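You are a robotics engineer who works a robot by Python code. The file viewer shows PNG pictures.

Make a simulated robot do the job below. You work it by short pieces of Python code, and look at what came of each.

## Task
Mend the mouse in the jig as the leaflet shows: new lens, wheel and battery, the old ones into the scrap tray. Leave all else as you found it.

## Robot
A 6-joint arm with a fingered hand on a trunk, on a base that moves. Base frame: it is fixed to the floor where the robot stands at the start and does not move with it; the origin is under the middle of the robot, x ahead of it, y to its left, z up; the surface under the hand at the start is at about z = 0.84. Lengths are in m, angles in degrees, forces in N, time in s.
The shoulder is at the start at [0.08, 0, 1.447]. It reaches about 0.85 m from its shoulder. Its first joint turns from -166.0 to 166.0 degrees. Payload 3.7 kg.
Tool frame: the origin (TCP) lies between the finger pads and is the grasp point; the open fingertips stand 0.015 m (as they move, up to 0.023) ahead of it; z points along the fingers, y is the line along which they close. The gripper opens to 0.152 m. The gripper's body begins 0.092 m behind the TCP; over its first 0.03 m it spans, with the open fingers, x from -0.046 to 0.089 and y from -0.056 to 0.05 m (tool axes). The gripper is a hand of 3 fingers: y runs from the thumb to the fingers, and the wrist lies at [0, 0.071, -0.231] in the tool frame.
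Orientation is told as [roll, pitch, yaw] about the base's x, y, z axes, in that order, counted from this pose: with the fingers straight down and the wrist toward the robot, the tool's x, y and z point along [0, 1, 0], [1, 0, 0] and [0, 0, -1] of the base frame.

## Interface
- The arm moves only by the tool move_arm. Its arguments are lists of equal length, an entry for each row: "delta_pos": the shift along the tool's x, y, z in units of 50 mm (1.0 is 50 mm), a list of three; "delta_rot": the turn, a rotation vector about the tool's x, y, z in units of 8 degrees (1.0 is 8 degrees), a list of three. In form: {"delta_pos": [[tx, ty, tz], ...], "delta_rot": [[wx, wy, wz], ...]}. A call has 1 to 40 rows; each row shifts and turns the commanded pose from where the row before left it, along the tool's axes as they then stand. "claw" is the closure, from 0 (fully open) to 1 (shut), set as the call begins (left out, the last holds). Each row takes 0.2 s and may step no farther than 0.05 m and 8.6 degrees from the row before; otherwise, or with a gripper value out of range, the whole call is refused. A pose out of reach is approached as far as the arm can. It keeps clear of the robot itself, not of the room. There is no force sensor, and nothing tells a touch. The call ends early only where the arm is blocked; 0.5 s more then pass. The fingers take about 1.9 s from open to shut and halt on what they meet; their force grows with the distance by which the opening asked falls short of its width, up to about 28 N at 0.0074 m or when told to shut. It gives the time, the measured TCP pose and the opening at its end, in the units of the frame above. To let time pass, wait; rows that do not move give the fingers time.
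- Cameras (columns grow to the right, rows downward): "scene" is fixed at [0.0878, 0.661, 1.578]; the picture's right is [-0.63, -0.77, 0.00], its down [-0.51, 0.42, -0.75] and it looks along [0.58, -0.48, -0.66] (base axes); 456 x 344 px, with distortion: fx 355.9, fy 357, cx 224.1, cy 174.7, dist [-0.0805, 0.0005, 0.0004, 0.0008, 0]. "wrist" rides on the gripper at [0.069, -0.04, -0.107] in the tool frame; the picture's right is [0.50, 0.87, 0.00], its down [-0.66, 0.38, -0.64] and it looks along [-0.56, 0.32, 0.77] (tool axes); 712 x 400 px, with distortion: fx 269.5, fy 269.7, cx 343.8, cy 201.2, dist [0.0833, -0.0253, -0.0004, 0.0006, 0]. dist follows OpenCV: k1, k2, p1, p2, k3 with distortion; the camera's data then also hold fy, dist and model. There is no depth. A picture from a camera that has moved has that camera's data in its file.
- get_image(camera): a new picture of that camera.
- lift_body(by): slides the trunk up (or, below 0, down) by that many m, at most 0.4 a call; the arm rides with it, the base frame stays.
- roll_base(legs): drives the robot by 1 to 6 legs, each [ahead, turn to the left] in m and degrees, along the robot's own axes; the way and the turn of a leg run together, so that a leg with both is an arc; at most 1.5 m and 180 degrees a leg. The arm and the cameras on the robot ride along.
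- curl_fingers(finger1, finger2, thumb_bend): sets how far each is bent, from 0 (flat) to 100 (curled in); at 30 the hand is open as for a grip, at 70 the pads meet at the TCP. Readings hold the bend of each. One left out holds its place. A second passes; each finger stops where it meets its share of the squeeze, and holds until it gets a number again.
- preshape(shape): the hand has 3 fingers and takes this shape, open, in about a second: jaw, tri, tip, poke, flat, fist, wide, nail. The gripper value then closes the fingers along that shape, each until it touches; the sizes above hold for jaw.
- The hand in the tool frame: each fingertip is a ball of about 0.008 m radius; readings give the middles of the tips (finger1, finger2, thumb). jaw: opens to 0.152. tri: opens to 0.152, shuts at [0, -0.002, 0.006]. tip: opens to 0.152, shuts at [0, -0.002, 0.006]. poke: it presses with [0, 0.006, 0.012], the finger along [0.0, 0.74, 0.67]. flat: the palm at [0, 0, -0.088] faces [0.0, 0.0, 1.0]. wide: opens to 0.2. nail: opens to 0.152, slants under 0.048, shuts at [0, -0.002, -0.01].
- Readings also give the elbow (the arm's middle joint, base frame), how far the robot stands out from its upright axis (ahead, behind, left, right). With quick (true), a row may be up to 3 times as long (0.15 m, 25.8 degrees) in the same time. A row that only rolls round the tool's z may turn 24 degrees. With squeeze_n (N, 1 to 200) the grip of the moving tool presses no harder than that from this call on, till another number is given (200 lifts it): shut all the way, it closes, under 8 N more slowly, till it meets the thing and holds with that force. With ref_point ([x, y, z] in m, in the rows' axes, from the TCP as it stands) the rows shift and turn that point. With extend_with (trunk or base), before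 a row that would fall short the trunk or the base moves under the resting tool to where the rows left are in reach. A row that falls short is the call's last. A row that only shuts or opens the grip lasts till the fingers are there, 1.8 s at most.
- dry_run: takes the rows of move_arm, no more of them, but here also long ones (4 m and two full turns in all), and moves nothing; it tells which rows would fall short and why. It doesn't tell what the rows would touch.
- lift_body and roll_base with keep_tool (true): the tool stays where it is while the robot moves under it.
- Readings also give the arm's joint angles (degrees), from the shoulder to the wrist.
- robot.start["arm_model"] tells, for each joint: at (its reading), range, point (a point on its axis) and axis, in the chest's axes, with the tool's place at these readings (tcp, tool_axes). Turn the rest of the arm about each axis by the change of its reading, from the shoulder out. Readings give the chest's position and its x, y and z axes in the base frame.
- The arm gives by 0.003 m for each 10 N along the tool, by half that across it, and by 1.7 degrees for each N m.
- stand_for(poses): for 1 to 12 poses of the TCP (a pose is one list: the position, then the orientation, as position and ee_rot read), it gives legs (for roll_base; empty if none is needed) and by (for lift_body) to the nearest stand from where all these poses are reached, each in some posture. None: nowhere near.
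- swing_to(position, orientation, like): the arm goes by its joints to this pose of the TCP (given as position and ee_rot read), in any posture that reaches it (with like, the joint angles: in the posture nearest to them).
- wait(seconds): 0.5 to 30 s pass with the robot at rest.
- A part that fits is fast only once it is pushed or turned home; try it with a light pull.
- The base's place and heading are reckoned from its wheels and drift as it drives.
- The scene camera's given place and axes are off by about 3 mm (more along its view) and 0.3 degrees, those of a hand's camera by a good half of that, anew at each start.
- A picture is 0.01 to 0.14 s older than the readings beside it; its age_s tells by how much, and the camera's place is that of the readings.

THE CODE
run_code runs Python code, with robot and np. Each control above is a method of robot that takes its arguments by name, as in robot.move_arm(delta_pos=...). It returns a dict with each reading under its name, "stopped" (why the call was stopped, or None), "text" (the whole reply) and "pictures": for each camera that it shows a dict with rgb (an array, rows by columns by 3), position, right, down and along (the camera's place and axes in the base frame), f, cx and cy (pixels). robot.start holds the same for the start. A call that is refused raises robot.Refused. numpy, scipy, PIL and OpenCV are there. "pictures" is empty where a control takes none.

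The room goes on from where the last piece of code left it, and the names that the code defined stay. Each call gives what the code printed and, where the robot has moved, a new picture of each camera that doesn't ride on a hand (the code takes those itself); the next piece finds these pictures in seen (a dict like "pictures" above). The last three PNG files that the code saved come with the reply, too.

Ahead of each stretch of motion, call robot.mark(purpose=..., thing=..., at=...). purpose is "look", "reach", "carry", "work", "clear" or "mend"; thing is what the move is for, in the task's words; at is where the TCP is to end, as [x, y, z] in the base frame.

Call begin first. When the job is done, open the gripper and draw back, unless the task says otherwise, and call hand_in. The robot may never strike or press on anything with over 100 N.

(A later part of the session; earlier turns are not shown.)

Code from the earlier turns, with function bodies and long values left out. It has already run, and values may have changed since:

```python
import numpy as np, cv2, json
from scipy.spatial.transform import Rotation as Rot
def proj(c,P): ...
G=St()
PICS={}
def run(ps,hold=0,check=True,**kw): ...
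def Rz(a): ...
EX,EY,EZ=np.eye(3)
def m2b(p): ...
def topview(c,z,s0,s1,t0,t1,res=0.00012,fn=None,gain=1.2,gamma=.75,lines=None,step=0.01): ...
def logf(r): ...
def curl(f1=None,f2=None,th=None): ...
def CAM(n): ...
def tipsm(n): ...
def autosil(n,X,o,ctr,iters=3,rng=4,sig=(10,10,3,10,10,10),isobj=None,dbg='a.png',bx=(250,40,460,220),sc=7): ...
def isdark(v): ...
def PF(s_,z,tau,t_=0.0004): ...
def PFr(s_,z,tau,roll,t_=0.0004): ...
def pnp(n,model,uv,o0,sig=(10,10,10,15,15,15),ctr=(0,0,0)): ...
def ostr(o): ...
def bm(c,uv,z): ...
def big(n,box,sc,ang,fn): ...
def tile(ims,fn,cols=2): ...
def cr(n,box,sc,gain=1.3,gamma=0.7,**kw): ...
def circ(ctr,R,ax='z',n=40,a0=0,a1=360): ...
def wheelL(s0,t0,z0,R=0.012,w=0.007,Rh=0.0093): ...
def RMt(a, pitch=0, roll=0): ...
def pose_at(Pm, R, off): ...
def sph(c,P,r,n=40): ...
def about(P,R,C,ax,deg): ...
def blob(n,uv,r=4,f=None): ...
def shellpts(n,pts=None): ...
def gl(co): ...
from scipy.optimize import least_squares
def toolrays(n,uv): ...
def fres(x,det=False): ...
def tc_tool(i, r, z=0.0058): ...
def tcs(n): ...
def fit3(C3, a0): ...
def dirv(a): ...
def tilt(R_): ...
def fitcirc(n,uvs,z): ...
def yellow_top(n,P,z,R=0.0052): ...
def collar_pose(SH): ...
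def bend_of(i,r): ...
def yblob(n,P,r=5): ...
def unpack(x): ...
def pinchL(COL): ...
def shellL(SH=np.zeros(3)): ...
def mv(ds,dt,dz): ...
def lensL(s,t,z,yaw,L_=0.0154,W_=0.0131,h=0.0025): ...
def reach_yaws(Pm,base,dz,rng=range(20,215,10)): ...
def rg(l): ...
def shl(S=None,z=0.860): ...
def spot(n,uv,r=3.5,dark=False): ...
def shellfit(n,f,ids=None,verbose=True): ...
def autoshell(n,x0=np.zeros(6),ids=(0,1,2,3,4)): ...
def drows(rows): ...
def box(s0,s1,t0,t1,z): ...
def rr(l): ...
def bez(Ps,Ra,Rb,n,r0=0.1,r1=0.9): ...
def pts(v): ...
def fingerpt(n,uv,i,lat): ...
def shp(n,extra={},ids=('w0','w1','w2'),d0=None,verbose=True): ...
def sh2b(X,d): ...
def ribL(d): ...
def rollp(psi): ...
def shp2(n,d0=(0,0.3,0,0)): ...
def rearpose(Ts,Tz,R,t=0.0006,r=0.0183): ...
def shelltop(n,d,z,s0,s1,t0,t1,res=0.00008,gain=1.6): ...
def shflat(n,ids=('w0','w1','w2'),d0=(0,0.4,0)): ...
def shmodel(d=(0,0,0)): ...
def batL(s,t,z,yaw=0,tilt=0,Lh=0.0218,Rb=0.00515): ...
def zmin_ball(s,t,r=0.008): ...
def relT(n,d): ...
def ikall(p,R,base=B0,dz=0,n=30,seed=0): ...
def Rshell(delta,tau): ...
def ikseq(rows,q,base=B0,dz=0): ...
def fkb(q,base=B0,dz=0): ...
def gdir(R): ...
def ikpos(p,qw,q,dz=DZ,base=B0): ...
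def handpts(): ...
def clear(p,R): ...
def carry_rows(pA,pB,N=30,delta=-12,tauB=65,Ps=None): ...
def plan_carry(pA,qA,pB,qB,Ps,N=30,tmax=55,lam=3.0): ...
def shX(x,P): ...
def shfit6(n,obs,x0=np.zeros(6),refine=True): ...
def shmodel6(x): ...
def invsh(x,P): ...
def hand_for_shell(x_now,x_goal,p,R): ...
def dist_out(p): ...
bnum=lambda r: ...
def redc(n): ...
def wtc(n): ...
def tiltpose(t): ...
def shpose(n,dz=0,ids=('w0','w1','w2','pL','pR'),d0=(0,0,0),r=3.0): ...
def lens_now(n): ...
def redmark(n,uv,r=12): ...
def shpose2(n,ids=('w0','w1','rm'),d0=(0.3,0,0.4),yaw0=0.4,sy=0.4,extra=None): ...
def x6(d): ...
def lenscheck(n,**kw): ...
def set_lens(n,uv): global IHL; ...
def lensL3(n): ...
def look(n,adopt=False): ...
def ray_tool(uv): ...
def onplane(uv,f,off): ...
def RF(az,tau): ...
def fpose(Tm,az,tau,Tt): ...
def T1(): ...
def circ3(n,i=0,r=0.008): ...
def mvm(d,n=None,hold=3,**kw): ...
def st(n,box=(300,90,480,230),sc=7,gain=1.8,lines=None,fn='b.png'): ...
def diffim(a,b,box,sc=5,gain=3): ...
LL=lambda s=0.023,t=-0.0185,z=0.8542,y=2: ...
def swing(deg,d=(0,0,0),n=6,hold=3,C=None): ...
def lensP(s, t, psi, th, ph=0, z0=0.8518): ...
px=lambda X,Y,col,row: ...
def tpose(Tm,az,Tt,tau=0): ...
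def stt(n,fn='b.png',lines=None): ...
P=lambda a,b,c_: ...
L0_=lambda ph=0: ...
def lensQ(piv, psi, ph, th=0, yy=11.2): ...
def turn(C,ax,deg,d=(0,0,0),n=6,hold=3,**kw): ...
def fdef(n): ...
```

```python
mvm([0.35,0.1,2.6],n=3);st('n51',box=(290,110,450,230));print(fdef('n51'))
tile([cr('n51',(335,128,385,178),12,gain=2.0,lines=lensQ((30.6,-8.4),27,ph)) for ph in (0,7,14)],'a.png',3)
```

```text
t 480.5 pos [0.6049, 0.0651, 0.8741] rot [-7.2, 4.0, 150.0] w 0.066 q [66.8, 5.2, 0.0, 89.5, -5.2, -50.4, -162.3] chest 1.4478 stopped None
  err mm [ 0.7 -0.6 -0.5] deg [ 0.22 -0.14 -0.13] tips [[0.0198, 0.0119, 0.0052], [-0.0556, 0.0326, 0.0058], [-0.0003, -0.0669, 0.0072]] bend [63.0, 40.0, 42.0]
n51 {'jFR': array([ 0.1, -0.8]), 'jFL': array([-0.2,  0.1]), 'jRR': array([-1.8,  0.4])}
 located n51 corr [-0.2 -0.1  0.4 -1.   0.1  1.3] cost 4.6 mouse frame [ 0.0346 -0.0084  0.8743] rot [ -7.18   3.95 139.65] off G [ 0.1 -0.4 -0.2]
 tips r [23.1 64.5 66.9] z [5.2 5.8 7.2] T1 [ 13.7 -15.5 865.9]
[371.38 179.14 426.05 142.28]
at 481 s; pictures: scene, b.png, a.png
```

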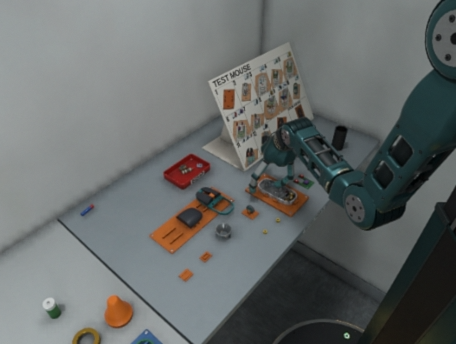

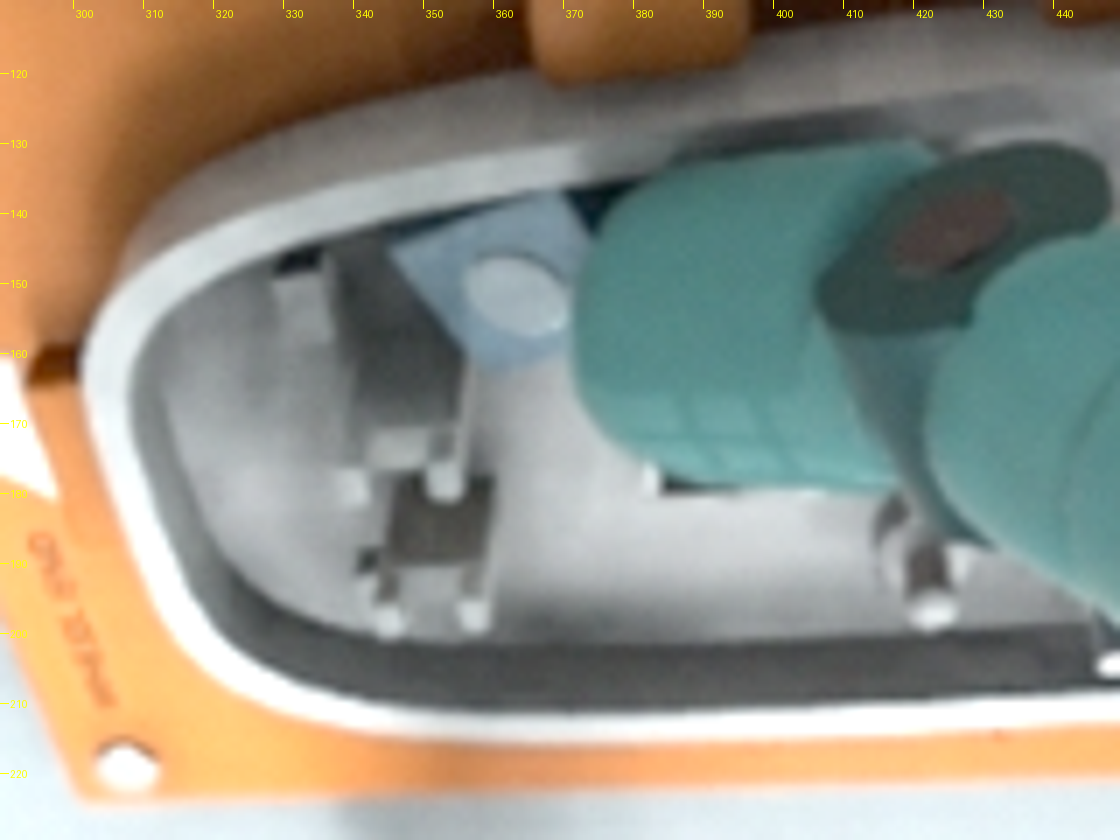

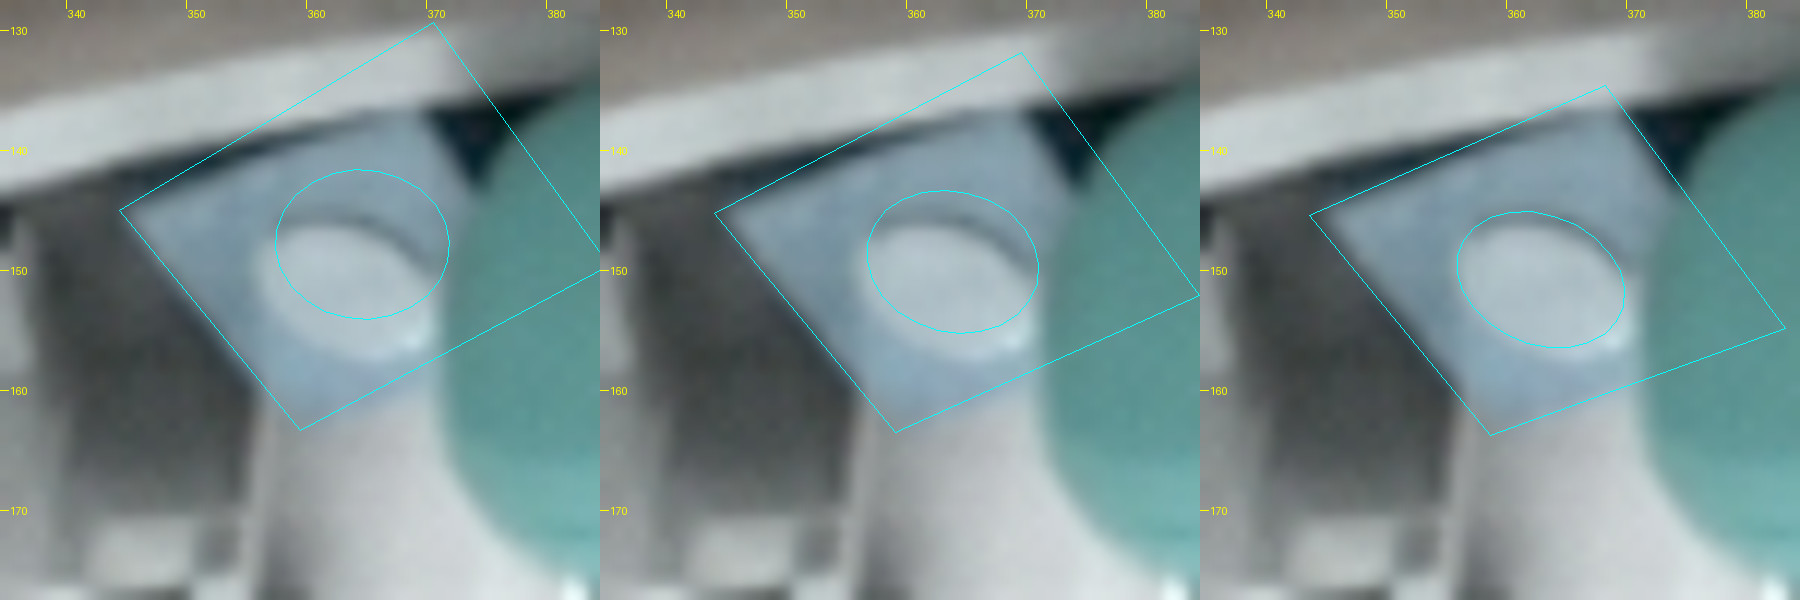

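```python
PV=m2b([0.0305,-0.0088,0.853])
swing(-15,(0,0,-0.2),n=6)
st('n52',box=(290,110,450,230));print(fdef('n52'))
tile([cr('n52',(335,128,385,178),12,gain=2.0,lines=lensQ((30.6,-8.4),12,ph)) for ph in (7,14)],'a.png',3)
```

```text
t 482.5 pos [0.6061, 0.066, 0.8731] rot [-7.3, 3.9, 135.0] w 0.067 q [62.9, 5.6, 0.0, 88.8, -20.8, -54.5, -139.0] chest 1.4478 stopped None
  err mm [ 1.6  1.3 -1.3] deg [ 0.32 -0.19 -0.12] tips [[0.0203, 0.0119, 0.0041], [-0.0556, 0.0326, 0.0058], [-0.0003, -0.0669, 0.0072]] bend [62.0, 40.0, 42.0]
n52 {'jFR': array([-0.7, -0.7]), 'jFL': array([-0.5, -0.2]), 'jRL': array([-1.6, -0.4])}
 located n52 corr [-0.4  0.1  0.3 -0.3  0.3  0.7] cost 2.2 mouse frame [ 0.0354 -0.0087  0.8735] rot [ -7.31   3.94 124.65] off G [ 0.7  0.5 -0.9]
 tips r [23.5 64.5 66.9] z [4.1 5.8 7.2] T1 [ 12.7 -10.4 866. ]
[373.   178.1  425.8  141.21]
at 483 s; pictures: scene, b.png, a.png
```

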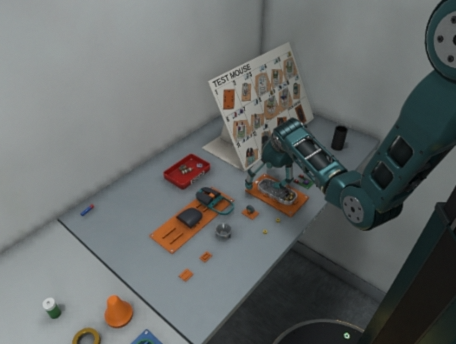

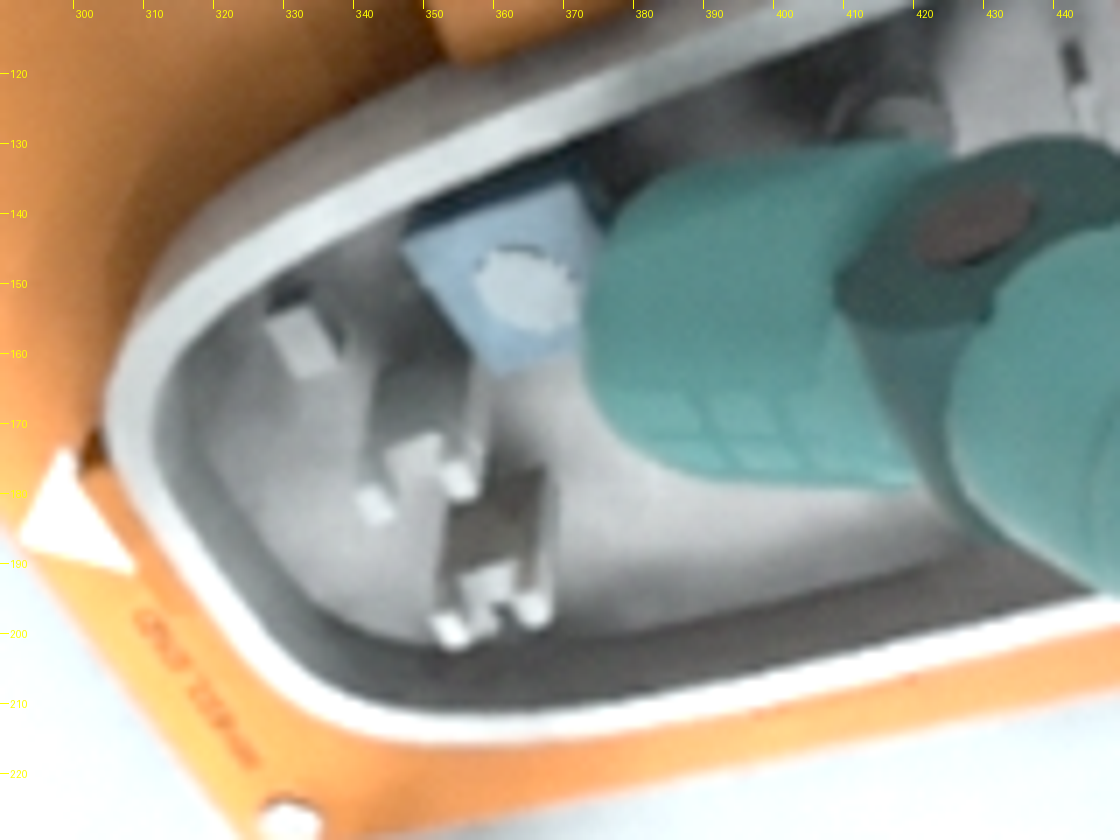

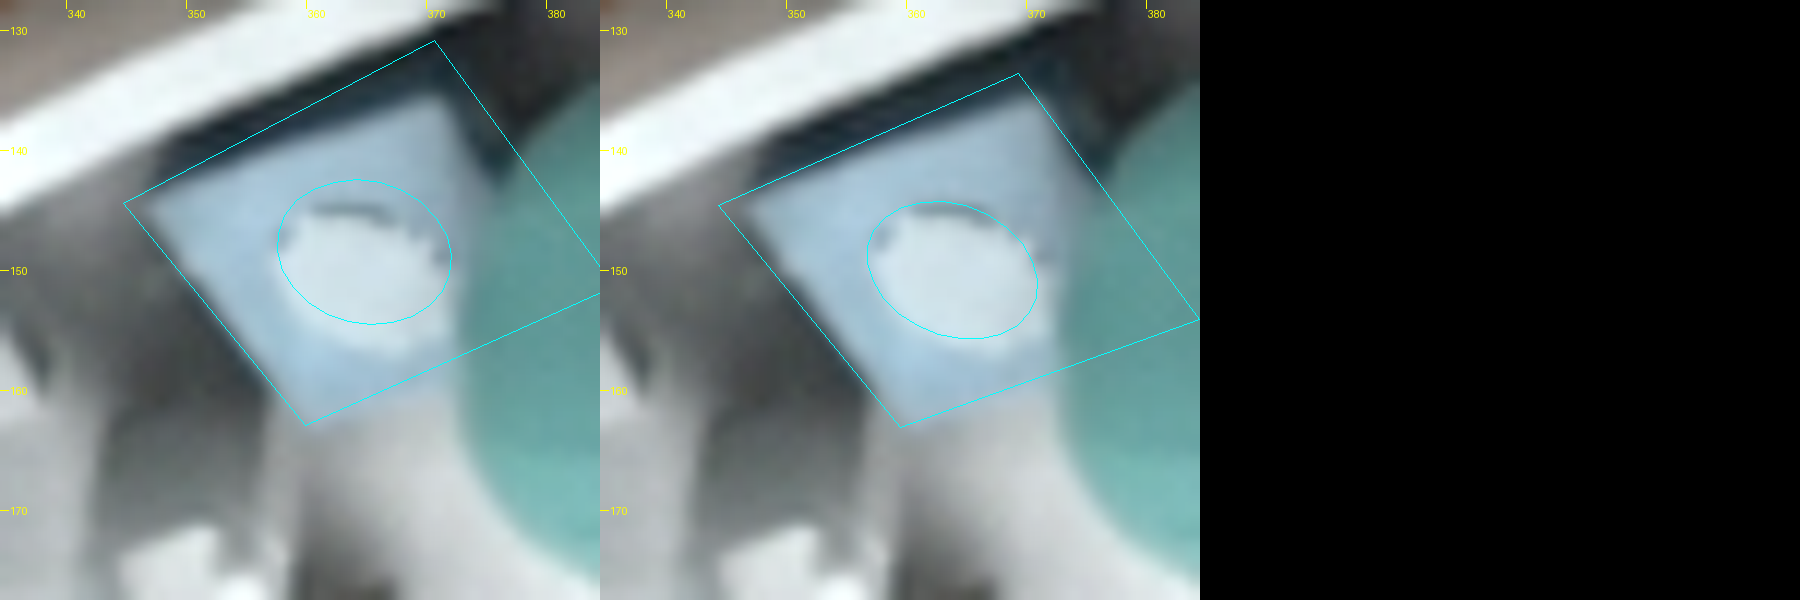

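```python
swing(-12.5,(-0.6,0,0),n=5)
st('n53',box=(290,110,450,230),fn='c.png');print(fdef('n53'))
tile([cr('n53',(335,128,385,178),12,gain=2.0,lines=lensQ((30.4,-8.2),0,ph)) for ph in (7,14)],'a.png',3)
```

```text
t 484.2 pos [0.6046, 0.0644, 0.8725] rot [-7.3, 4.0, 122.5] w 0.0665 q [59.8, 6.8, 0.0, 87.1, -31.0, -60.8, -122.3] chest 1.4478 stopped None
  err mm [ 0.7  0.7 -1.9] deg [ 0.19 -0.31 -0.12] tips [[0.0203, 0.0119, 0.0041], [-0.0556, 0.0326, 0.0058], [-0.0003, -0.0669, 0.0072]] bend [62.0, 40.0, 42.0]
n53 {'jFR': array([-0.5, -0.4]), 'jFL': array([-0.6, -0.1]), 'jRL': array([-2.3,  0.1])}
 located n53 corr [-0.5  0.1  0.4 -0.3  0.3  0.7] cost 1.8 mouse frame [ 0.0346 -0.0097  0.8728] rot [ -7.34   3.99 112.18] off G [ 0.7  0.3 -1.6]
 tips r [23.5 64.5 66.9] z [4.1 5.8 7.2] T1 [ 12.2  -6.6 865.3]
[372.77 178.51 398.77 132.88]
at 484 s; pictures: scene, c.png, a.png
```

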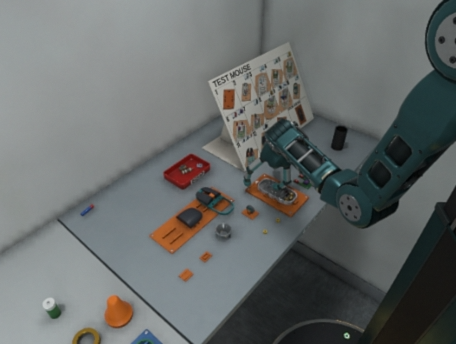

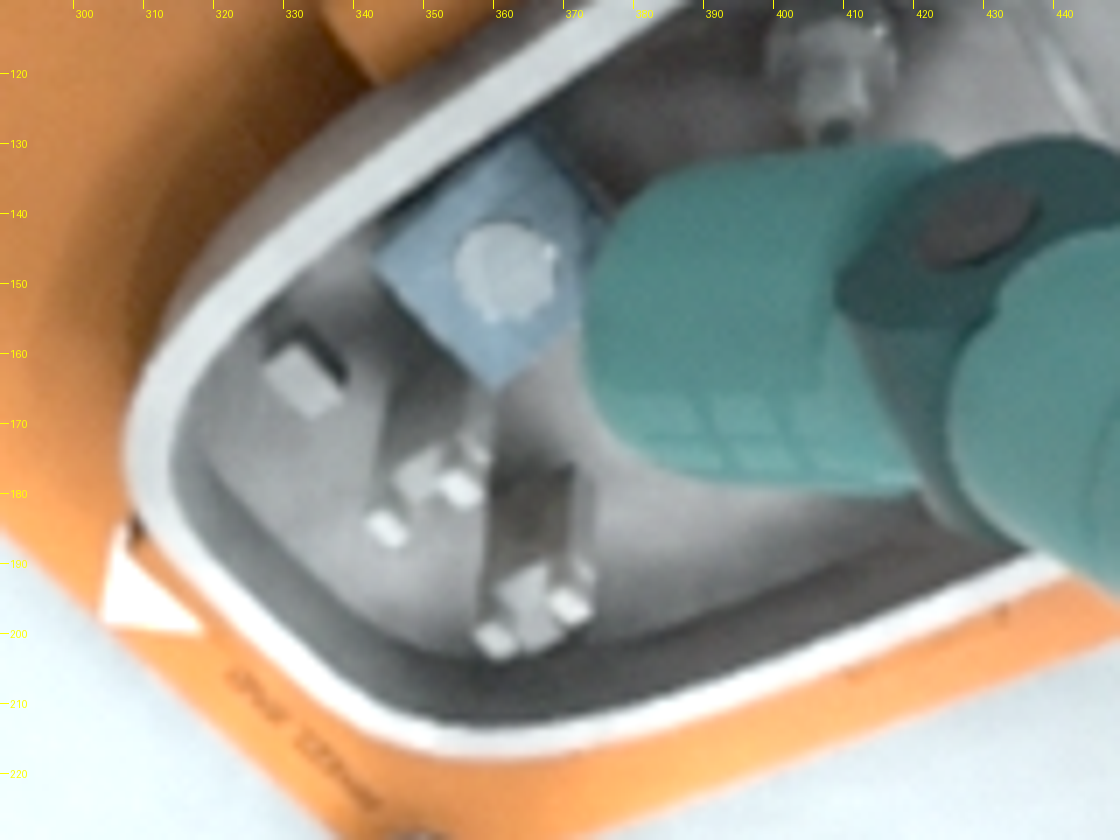

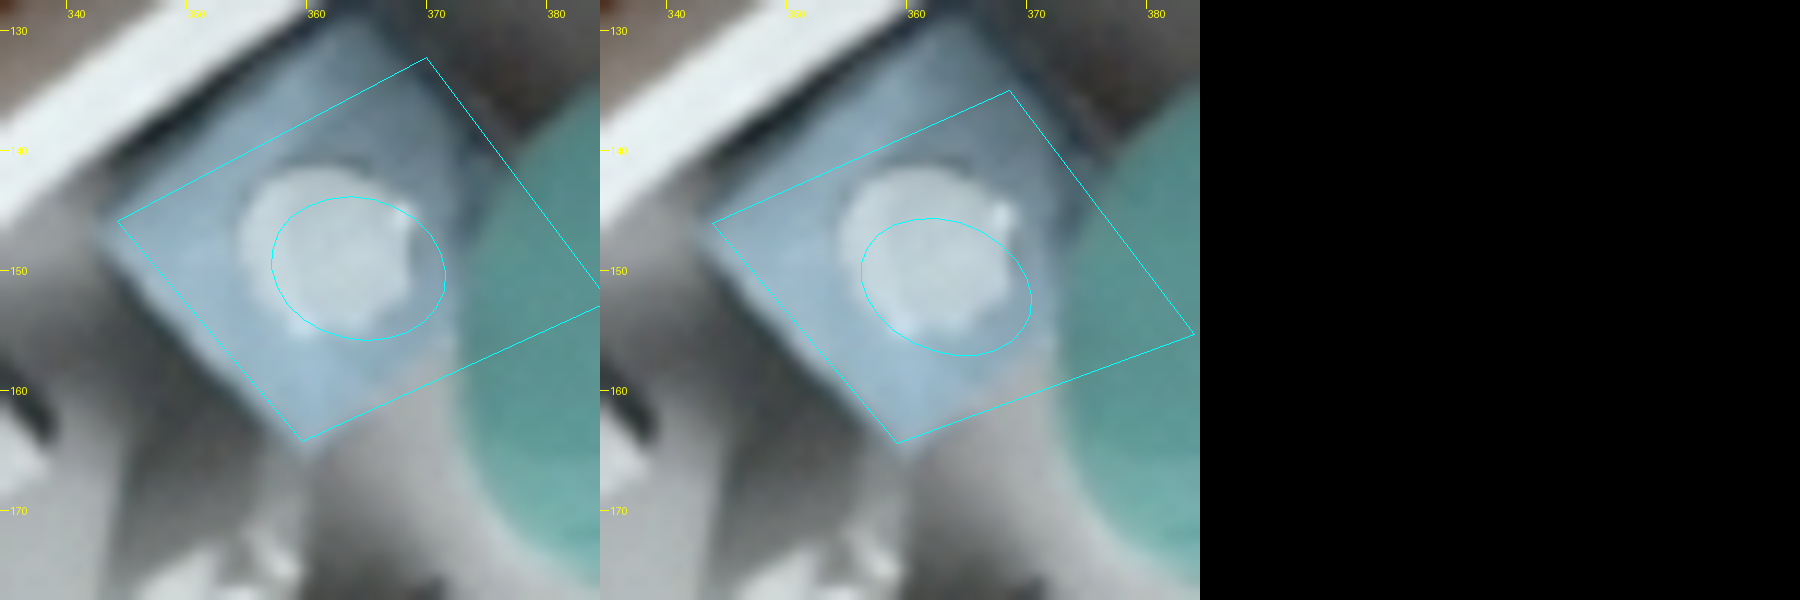

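```python
LC={'RR':[-.008,-.0068,.0024],'FR':[.008,-.0068,.0024],'FL':[.008,.0068,.0024],'RL':[-.008,.0068,.0024],'D':[0,0,0.0036]}
def lens6(x): # centre of underside s,t,z (mm), yaw, rear-up pitch, left-up roll
    Q=Rz(x[3])@Rot.from_euler('y',x[4],degrees=True).as_matrix()@Rot.from_euler('x',x[5],degrees=True).as_matrix();return Q,np.array(x[:3])*1e-3
def lensO(x):
    Q,o=lens6(x);P_=np.array([LC[k] for k in ('RR','FR','FL','RL','RR')]);a=np.linspace(0,2*np.pi,25)
    return [m2b(P_@Q.T+o),m2b((P_-[0,0,.0024])@Q.T+o),m2b(np.c_[0.0037*np.cos(a),0.0037*np.sin(a),np.full(25,0.0036)]@Q.T+o)]
def lensfit(n,obs,x0,wz=1.0):
    c=CAM(n)
    def res(x):
        Q,o=lens6(x);P_=np.array([LC[k] for k in obs])@Q.T+o
        bot=(np.array([LC[k] for k in ('RR','FR','FL','RL')])-[0,0,.0024])@Q.T+o
        return np.r_[((proj(c,m2b(P_))-np.array(list(obs.values())))/0.4).ravel(),wz*(bot[:,2].min()-0.8518)/0.0002]
    s_=least_squares(res,x0);Q,o=lens6(s_.x)
    bot=(np.array([LC[k] for k in ('RR','FR','FL','RL')])-[0,0,.0024])@Q.T+o
    print('lens',s_.x.round(1),'cost',round(s_.cost,1),'bottom RR FR FL RL',((bot-[0,0,.8518])*1e3).round(1).tolist());return s_.x
x=lensfit('n53',{'FR':(342.3,147),'FL':(360,165.5),'RR':(364.3,128.5),'D':(361.5,148)},[22,-13,853,0,5,5])
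x2=lensfit('n52',{'FR':(346.5,144.7),'FL':(360.5,163.3),'RR':(371,135),'D':(365,150.7)},[22,-13,853,10,15,0])
tile([cr('n53',(335,120,395,178),12,gain=2.0,lines=lensO(x))],'a.png',1)
```

```text
lens [ 22.9 -13.9 853.2   9.6   2.7   8.6] cost 3.3 bottom RR FR FL RL [[16.1, -21.9, 0.7], [31.8, -19.2, -0.0], [29.7, -5.9, 2.0], [13.9, -8.6, 2.8]]
lens [ 23.2 -13.9 854.   11.   16.2  -0. ] cost 3.6 bottom RR FR FL RL [[16.9, -22.1, 4.4], [32.0, -19.1, -0.0], [29.4, -5.8, -0.0], [14.3, -8.7, 4.4]]
at 484 s; pictures: a.png
```

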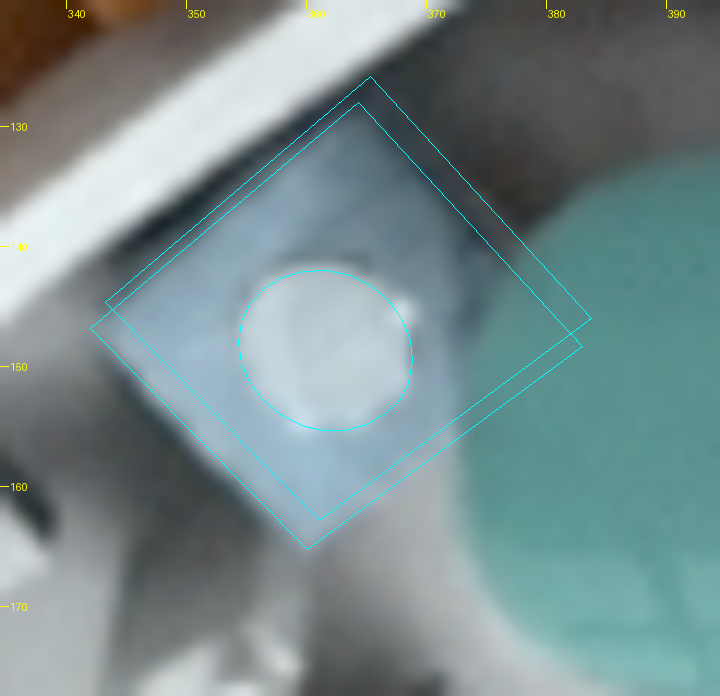

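```python
swing(16,(-0.2,2.2,0.6),n=6,C=m2b([0.0139,-0.0086,0.855]))
st('n54',box=(290,110,450,230),fn='c.png');print(fdef('n54'))
tile([cr('n54',(335,120,395,178),12,gain=2.0,lines=lensO(x))],'a.png',1)
```

```text
t 486.1 pos [0.6029, 0.0714, 0.8733] rot [-7.4, 3.9, 138.4] w 0.0665 q [62.9, 4.7, 0.0, 90.0, -18.1, -53.7, -143.1] chest 1.4473 stopped None
  err mm [ 1.   0.2 -1.7] deg [ 0.4  -0.24 -0.22] tips [[0.0203, 0.0119, 0.0041], [-0.0556, 0.0326, 0.0058], [-0.0003, -0.0669, 0.0072]] bend [62.0, 40.0, 42.0]
n54 {'jFR': array([ 0.4, -0.8]), 'jFL': array([-0. , -0.3]), 'jRL': array([-1.9, -0.7])}
 located n54 corr [-0.2 -0.1  0.8 -0.5  0.5  0.9] cost 4.0 mouse frame [ 0.0336 -0.0027  0.874 ] rot [ -7.4    3.85 128.03] off G [ 0.5 -0.4 -1. ]
 tips r [23.5 64.5 66.9] z [4.1 5.8 7.2] T1 [ 11.1  -5.8 866.5]
[373.12 179.16 427.67 140.88]
at 486 s; pictures: scene, c.png, a.png
```

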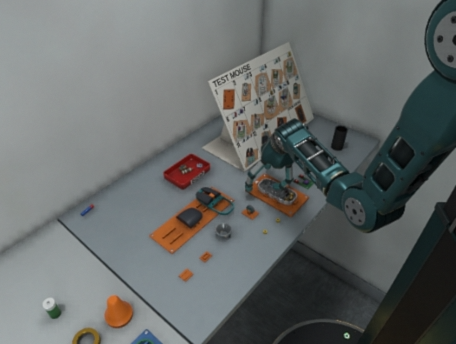

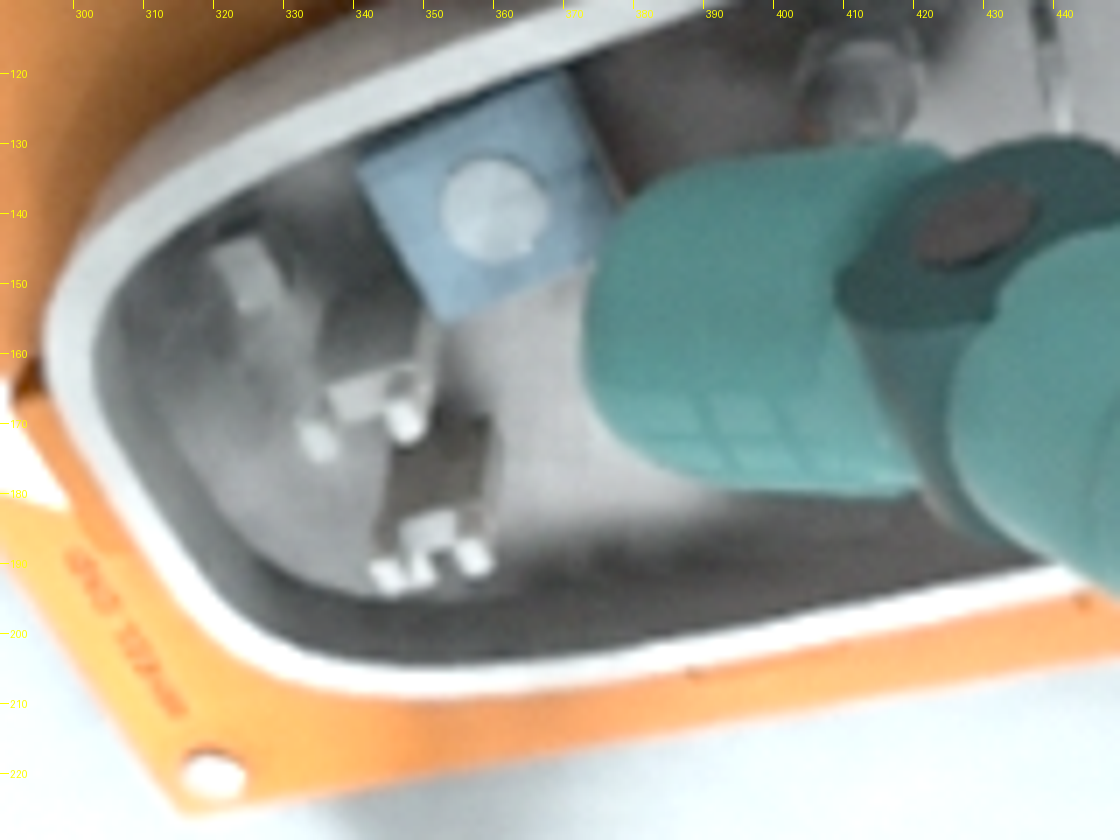

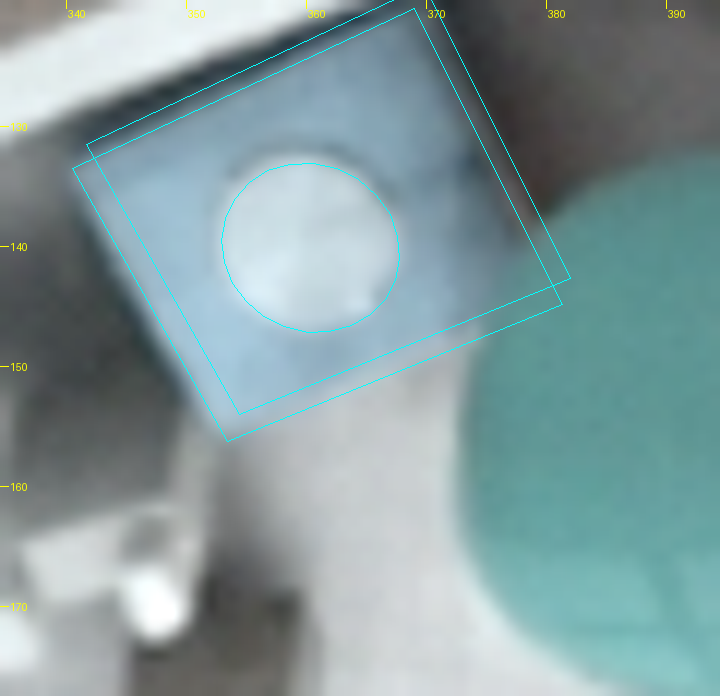

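```python
TT=np.array([0,-0.084,0.006])
p1,R1=tpose([0.0225,-0.0150,0.882],280,TT)
robot.mark(purpose='mend',thing='new lens',at=p1.tolist())
run(bez([G.p,P(-3,0,12),P(-3,10,40),m2b([0.012,0.05,0.905]),p1],G.R,R1,9,0.25,0.95),hold=1,squeeze_n=30)
curl(66,66,35);G.last=robot.wait(seconds=1.0);logf(G.last)
c=st('n55',box=(110,20,300,170),sc=6);print((tipsm('n55')*1e3).round(1))
tile([np.array(topview(CAM('n55'),0.8534,-0.008,0.046,-0.032,0.016,res=0.00005,gain=1.4,step=0.005))],'a.png',1)
```

```text
t 488.3 pos [0.5649, 0.1367, 0.8876] rot [-0.4, -0.1, 110.3] w 0.0651 q [46.3, 7.0, 0.0, 91.7, -38.1, -86.2, -107.7] chest 1.4473 stopped None
  err mm [ 0.5  1.3 -0.4] deg [ 0.23 -0.34 -0.09] tips [[0.0203, 0.0119, 0.0041], [-0.0554, 0.0327, 0.0071], [-0.0001, -0.065, 0.006]] bend [62.0, 40.0, 42.0]
t 489.5 pos [0.5648, 0.1362, 0.8878] rot [-0.4, -0.2, 110.4] w 0.0712 q [46.4, 7.0, 0.0, 91.7, -38.0, -86.2, -107.9] chest 1.4473 stopped None
  err mm [ 0.4  0.8 -0.2] deg [ 0.33 -0.31  0.01] tips [[0.0141, 0.0084, 0.0059], [-0.0177, 0.0095, 0.0066], [0.0002, -0.0768, 0.0076]] bend [66.0, 63.0, 36.0]
[(66.0, np.float64(0.0164), 0.0059), (63.0, np.float64(0.0201), 0.0066), (36.0, np.float64(0.0768), 0.0076)]
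[(66.0, np.float64(0.0164), 0.0059), (66.0, np.float64(0.0157), 0.0075), (36.0, np.float64(0.0768), 0.0076)]
n55 {'jFL': array([1.4, 1.2])}
 located n55 corr [ 0.1 -1.  -0.2 -0.2  0.1 -0.5] cost 2.8 mouse frame [0.008  0.0668 0.8873] rot [-0.4  -0.19 99.99] off G [ 0.3 -0.8 -0.7]
 tips r [16.4 15.7 76.8] z [5.9 7.5 7.6] T1 [ -7.3  72.7 881.4]
[[ -7.3  72.7 881.4]
 [ 19.7  77.5 880. ]
 [ 21.2  -8.8 879.5]]
at 491 s; pictures: scene, b.png, a.png
```

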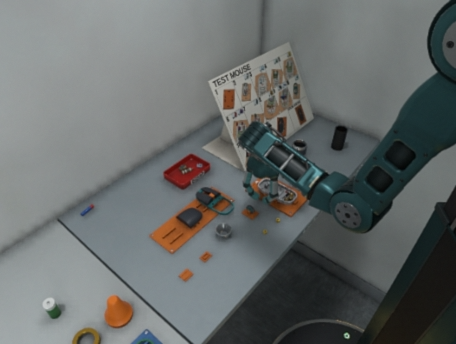

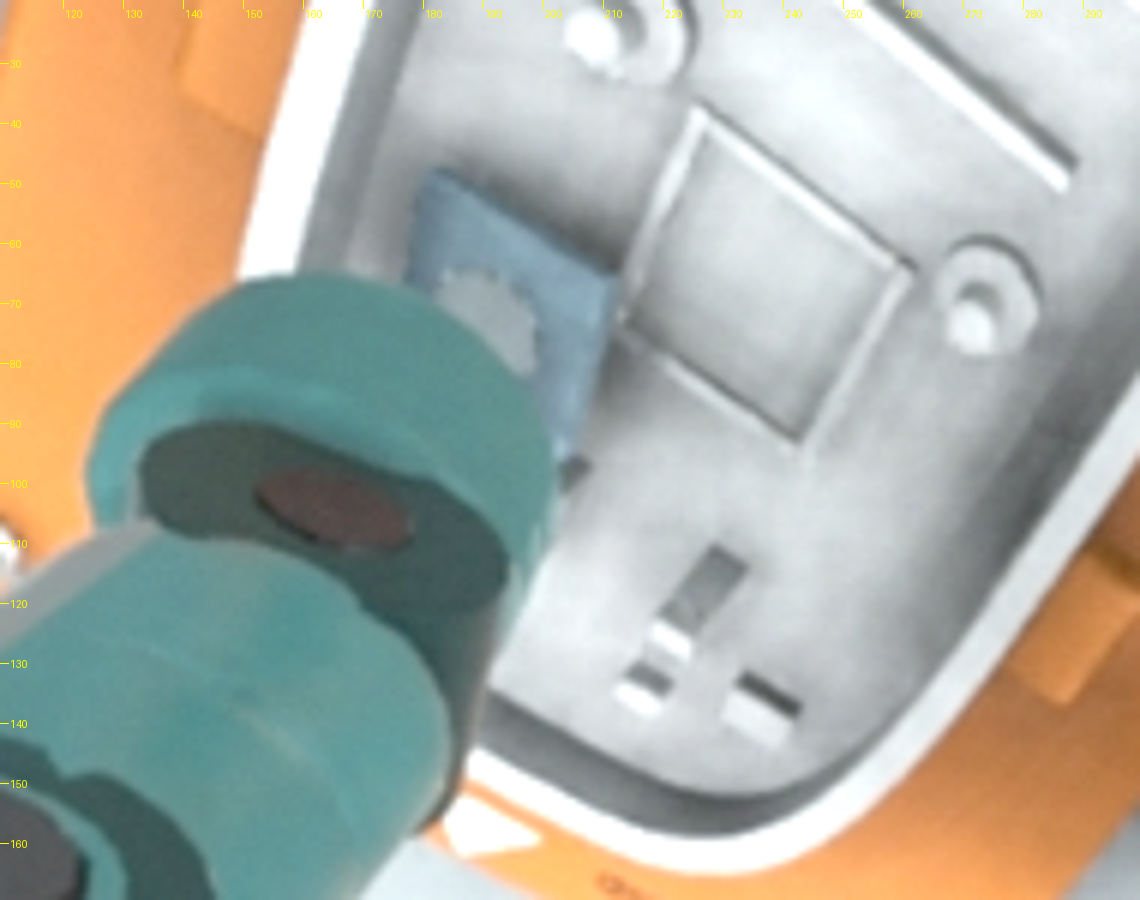

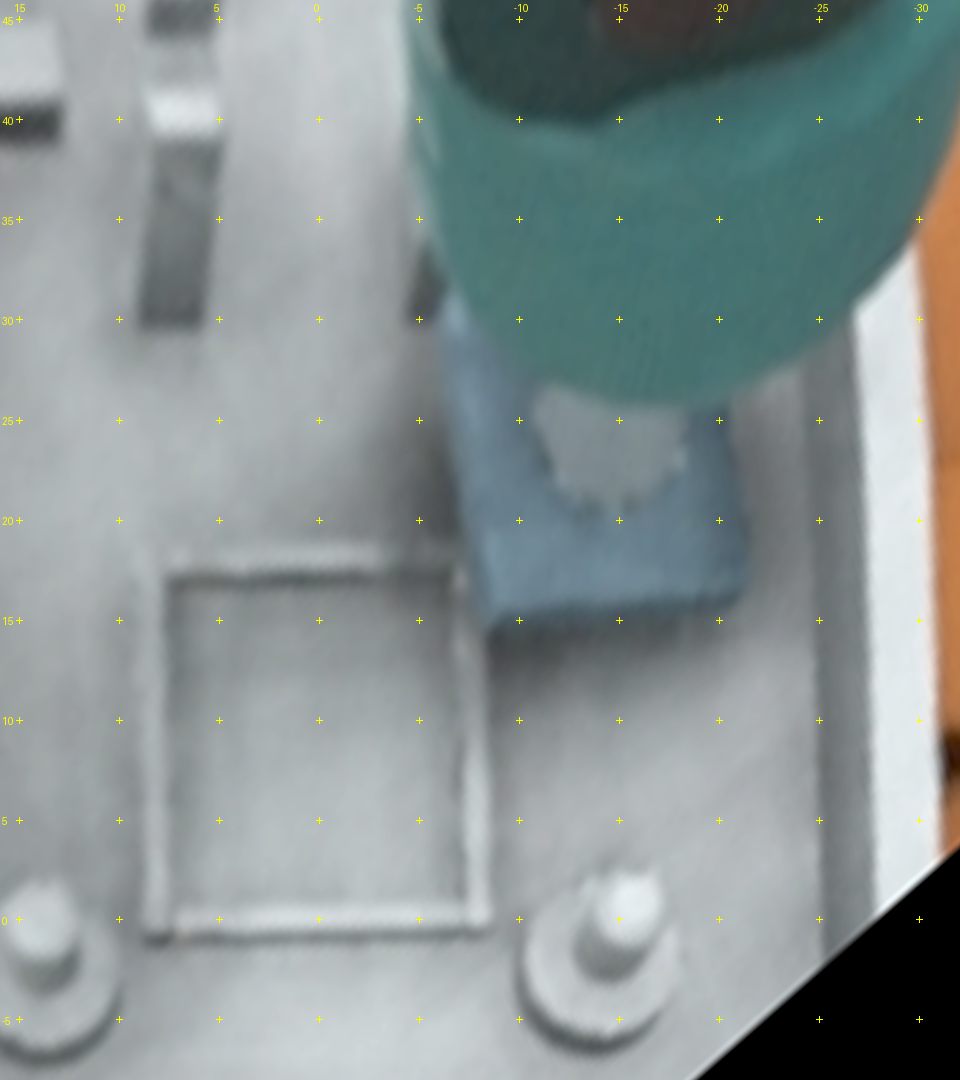

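```python
T=tipsm('n55')[2]*1e3
d=np.array([22.3,-16.8,865.3])-T;print(d)
p1=P(*d)
robot.mark(purpose='mend',thing='new lens',at=p1.tolist())
run(bez([G.p,p1+0.012*EZ,p1+0.004*EZ,p1],G.R,G.R,6),hold=3)
def stt(n,fn='b.png',lines=None):
    c=look(n);T=PICS[n]['tips'];print(' tips r',(np.hypot(T[:,0],T[:,1])*1e3).round(1),'z',(T[:,2]*1e3).round(1),'Tth',(tipsm(n)[2]*1e3).round(1))
    if fn:tile([cr(n,(100,20,290,160),6,gain=1.5,lines=lines)],fn,1)
    return c
def tv(ns,z=0.8545): tile([np.array(topview(CAM(n),z,-0.008,0.040,-0.030,0.016,res=0.00007,gain=1.5,step=0.005)) for n in ns],'a.png',len(ns))
stt('n56');tv(['n56'])
```

```text
[  1.1048  -8.0055 -14.1981]
t 492.4 pos [0.5675, 0.1278, 0.8734] rot [-0.4, -0.2, 110.4] w 0.0712 q [47.6, 7.5, 0.0, 88.0, -38.0, -82.8, -106.9] chest 1.4473 stopped None
  err mm [ 0.6  0.  -0.4] deg [ 0.33 -0.31  0.01] tips [[0.0141, 0.0084, 0.0059], [-0.0133, 0.0084, 0.0075], [0.0002, -0.0768, 0.0076]] bend [66.0, 66.0, 36.0]
n56 {'jFL': array([ 0.6, -0.7])}
 located n56 corr [ 0.4 -0.   0.3 -0.  -0.3  0. ] cost 0.9 mouse frame [0.0096 0.059  0.8734] rot [-0.42 -0.14 99.97] off G [ 0.7 -0.6 -0.4]
 tips r [16.4 15.7 76.8] z [5.9 7.5 7.6] Tth [ 22.7 -16.6 865.6]
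at 492 s; pictures: scene, b.png, a.png
```

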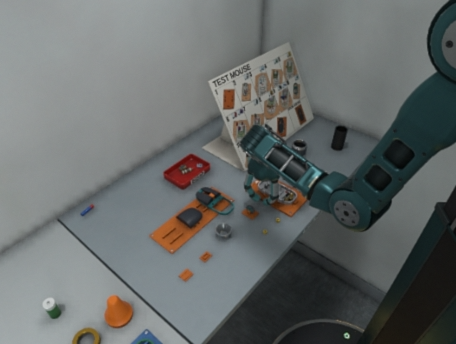

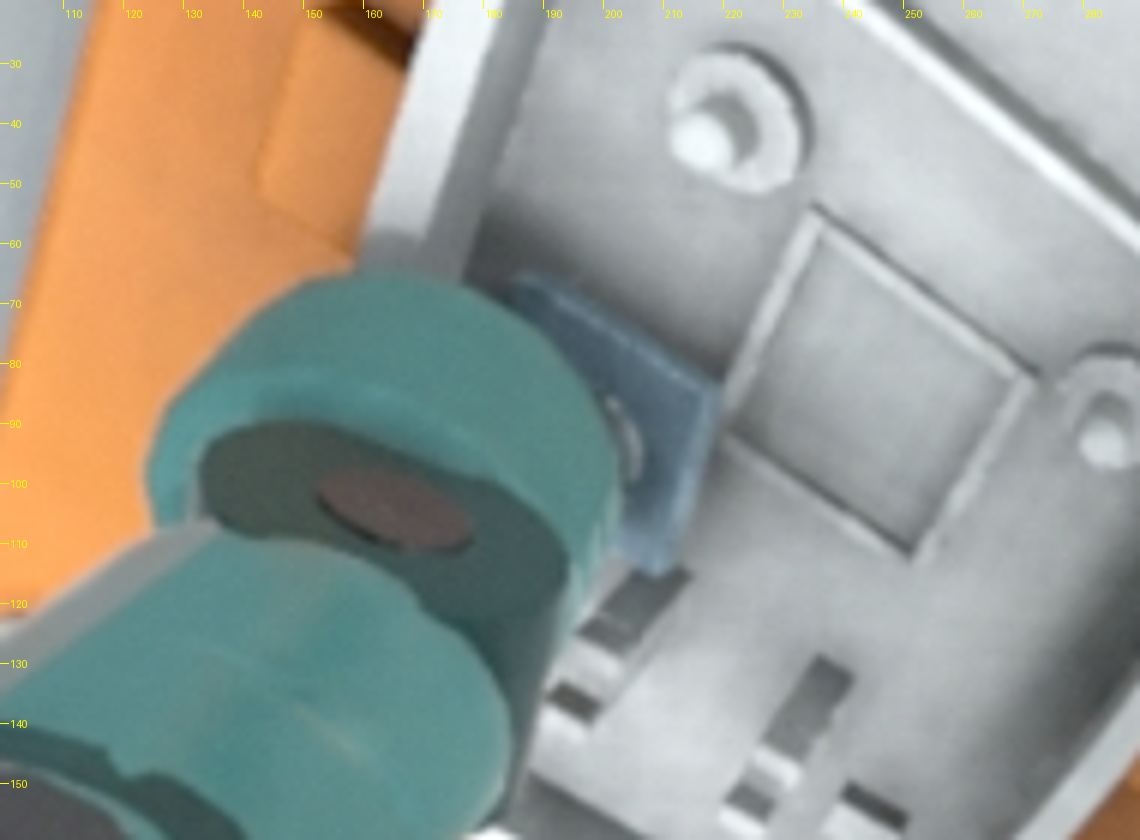

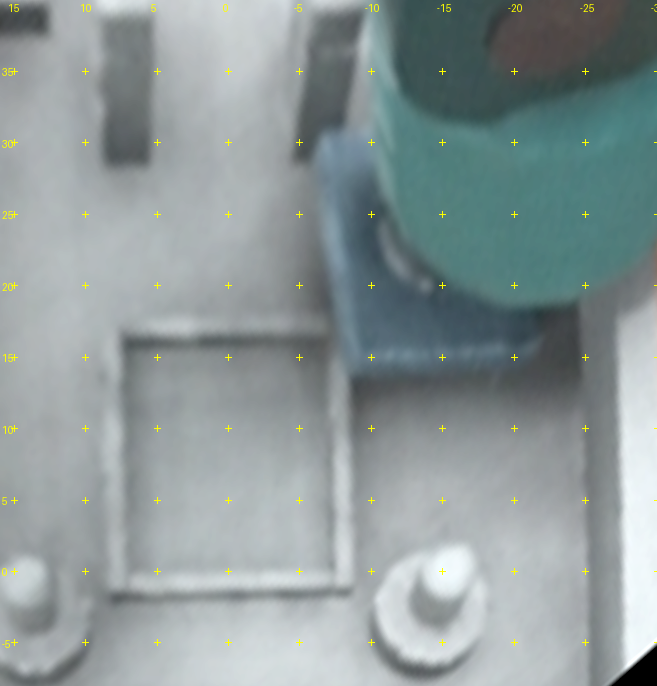

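```python
run([(P(a,b,c_),G.R) for a,b,c_ in ((-0.2,0.3,-1.3),(-0.6,1.1,-2.1),(-1.1,2.1,-2.7),(-1.7,3.2,-3.1))],hold=3)
stt('n57');tv(['n56','n57'])
```

```text
t 493.9 pos [0.5657, 0.131, 0.8707] rot [-0.4, -0.2, 110.4] w 0.0715 q [47.1, 7.1, 0.0, 87.9, -38.1, -82.8, -106.1] chest 1.4473 stopped None
  err mm [ 1.   0.4 -0. ] deg [ 0.33 -0.31  0.01] tips [[0.0141, 0.0084, 0.0059], [-0.0133, 0.0084, 0.0075], [0.0002, -0.0768, 0.0076]] bend [66.0, 66.0, 36.0]
n57 {'jFL': array([-0.4,  0.5])}
 located n57 corr [-0.2 -0.  -0.2  0.   0.2 -0. ] cost 0.3 mouse frame [0.008  0.0629 0.8704] rot [-0.41 -0.18 99.96] off G [ 0.7  0.1 -0.3]
 tips r [16.4 15.7 76.8] z [5.9 7.5 7.6] Tth [ 21.1 -12.8 862.5]
at 494 s; pictures: scene, b.png, a.png
```

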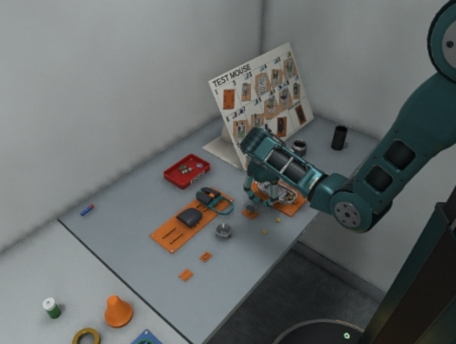

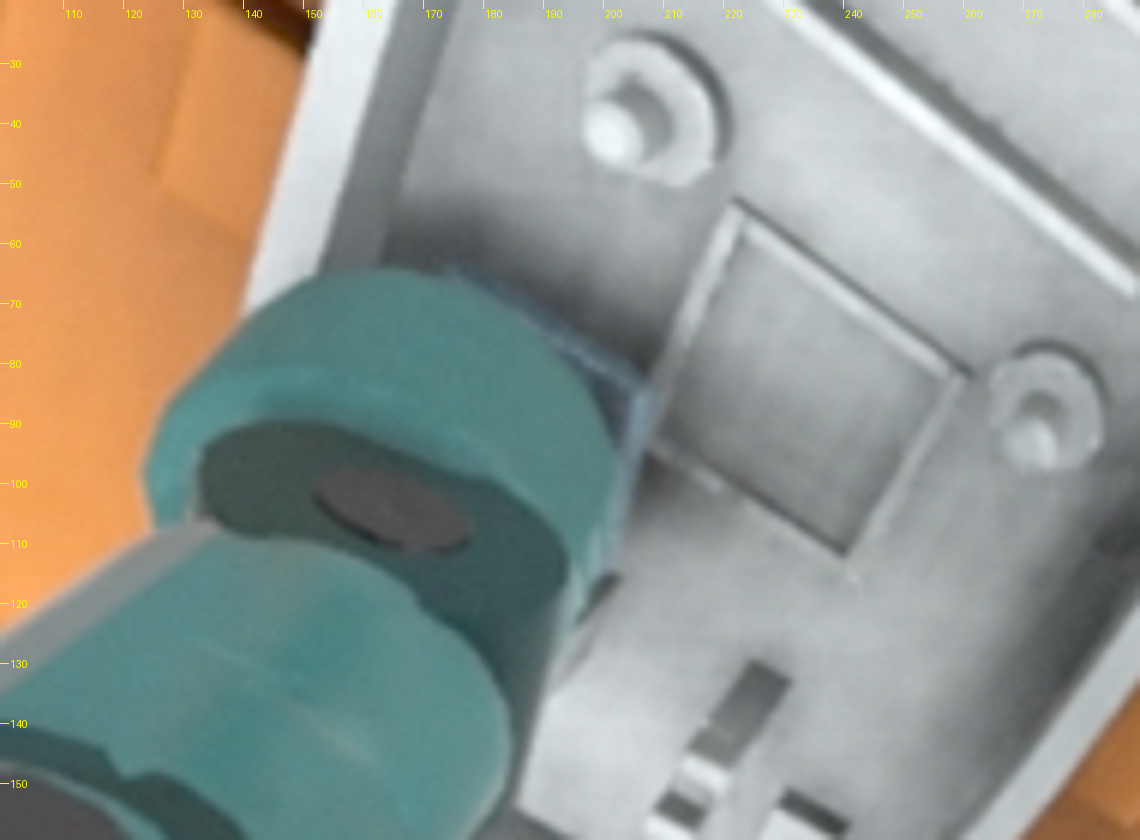

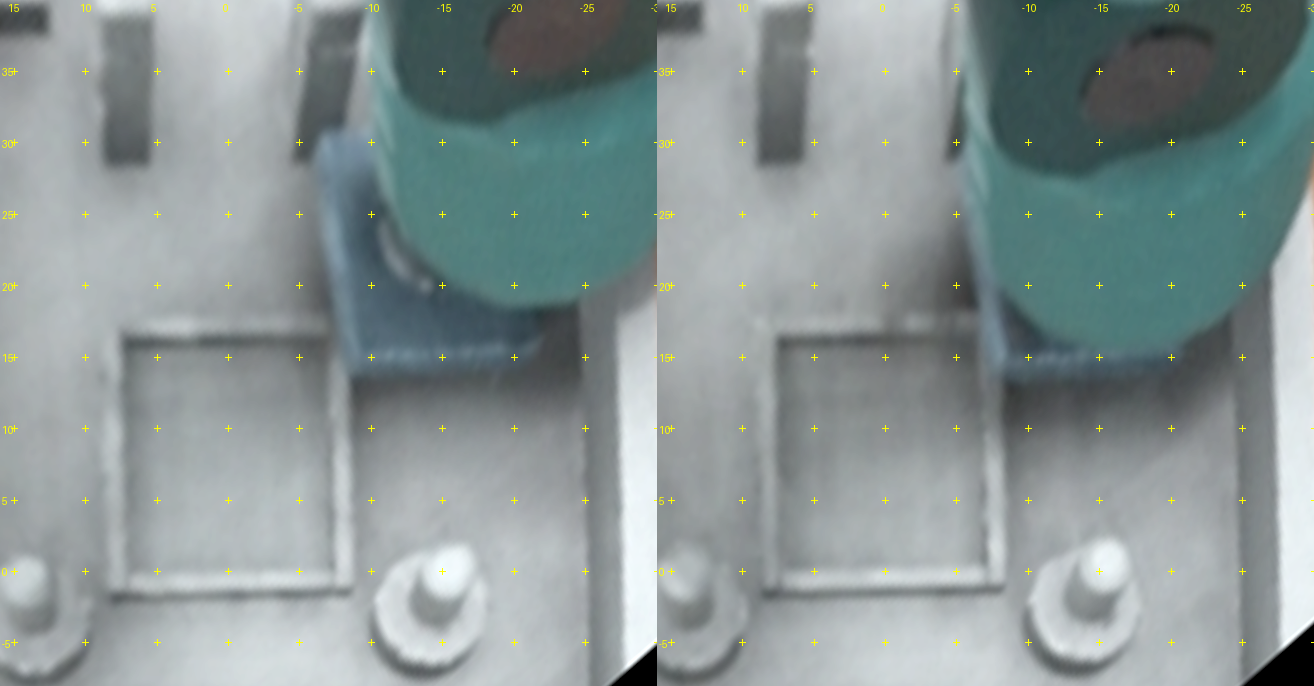

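```python
run([(P(a,b,c_),G.R) for a,b,c_ in ((-0.3,0.7,-0.3),(-0.9,1.7,-0.5),(-1.6,2.7,-0.5),(-2.3,3.7,-0.5))],hold=3)
stt('n58');tv(['n57','n58'])
```

```text
t 495.4 pos [0.5634, 0.135, 0.8707] rot [-0.3, -0.1, 110.3] w 0.0704 q [46.5, 6.6, 0.0, 88.4, -38.2, -83.2, -105.7] chest 1.4473 stopped None
  err mm [1.7 1.2 0.5] deg [ 0.2  -0.25 -0.09] tips [[0.0141, 0.0084, 0.0059], [-0.0133, 0.0084, 0.0075], [-0.0004, -0.0768, 0.0061]] bend [66.0, 66.0, 37.0]
n58 {'jFL': array([-0.6,  0.9])}
 located n58 corr [-0.4 -0.  -0.4  0.   0.4 -0.1] cost 1.1 mouse frame [0.0062 0.0667 0.8696] rot [-0.41 -0.12 99.88] off G [ 1.2  0.3 -0.6]
 tips r [16.4 15.7 76.8] z [5.9 7.5 6.1] Tth [ 19.8  -8.9 863.3]
at 496 s; pictures: scene, b.png, a.png
```

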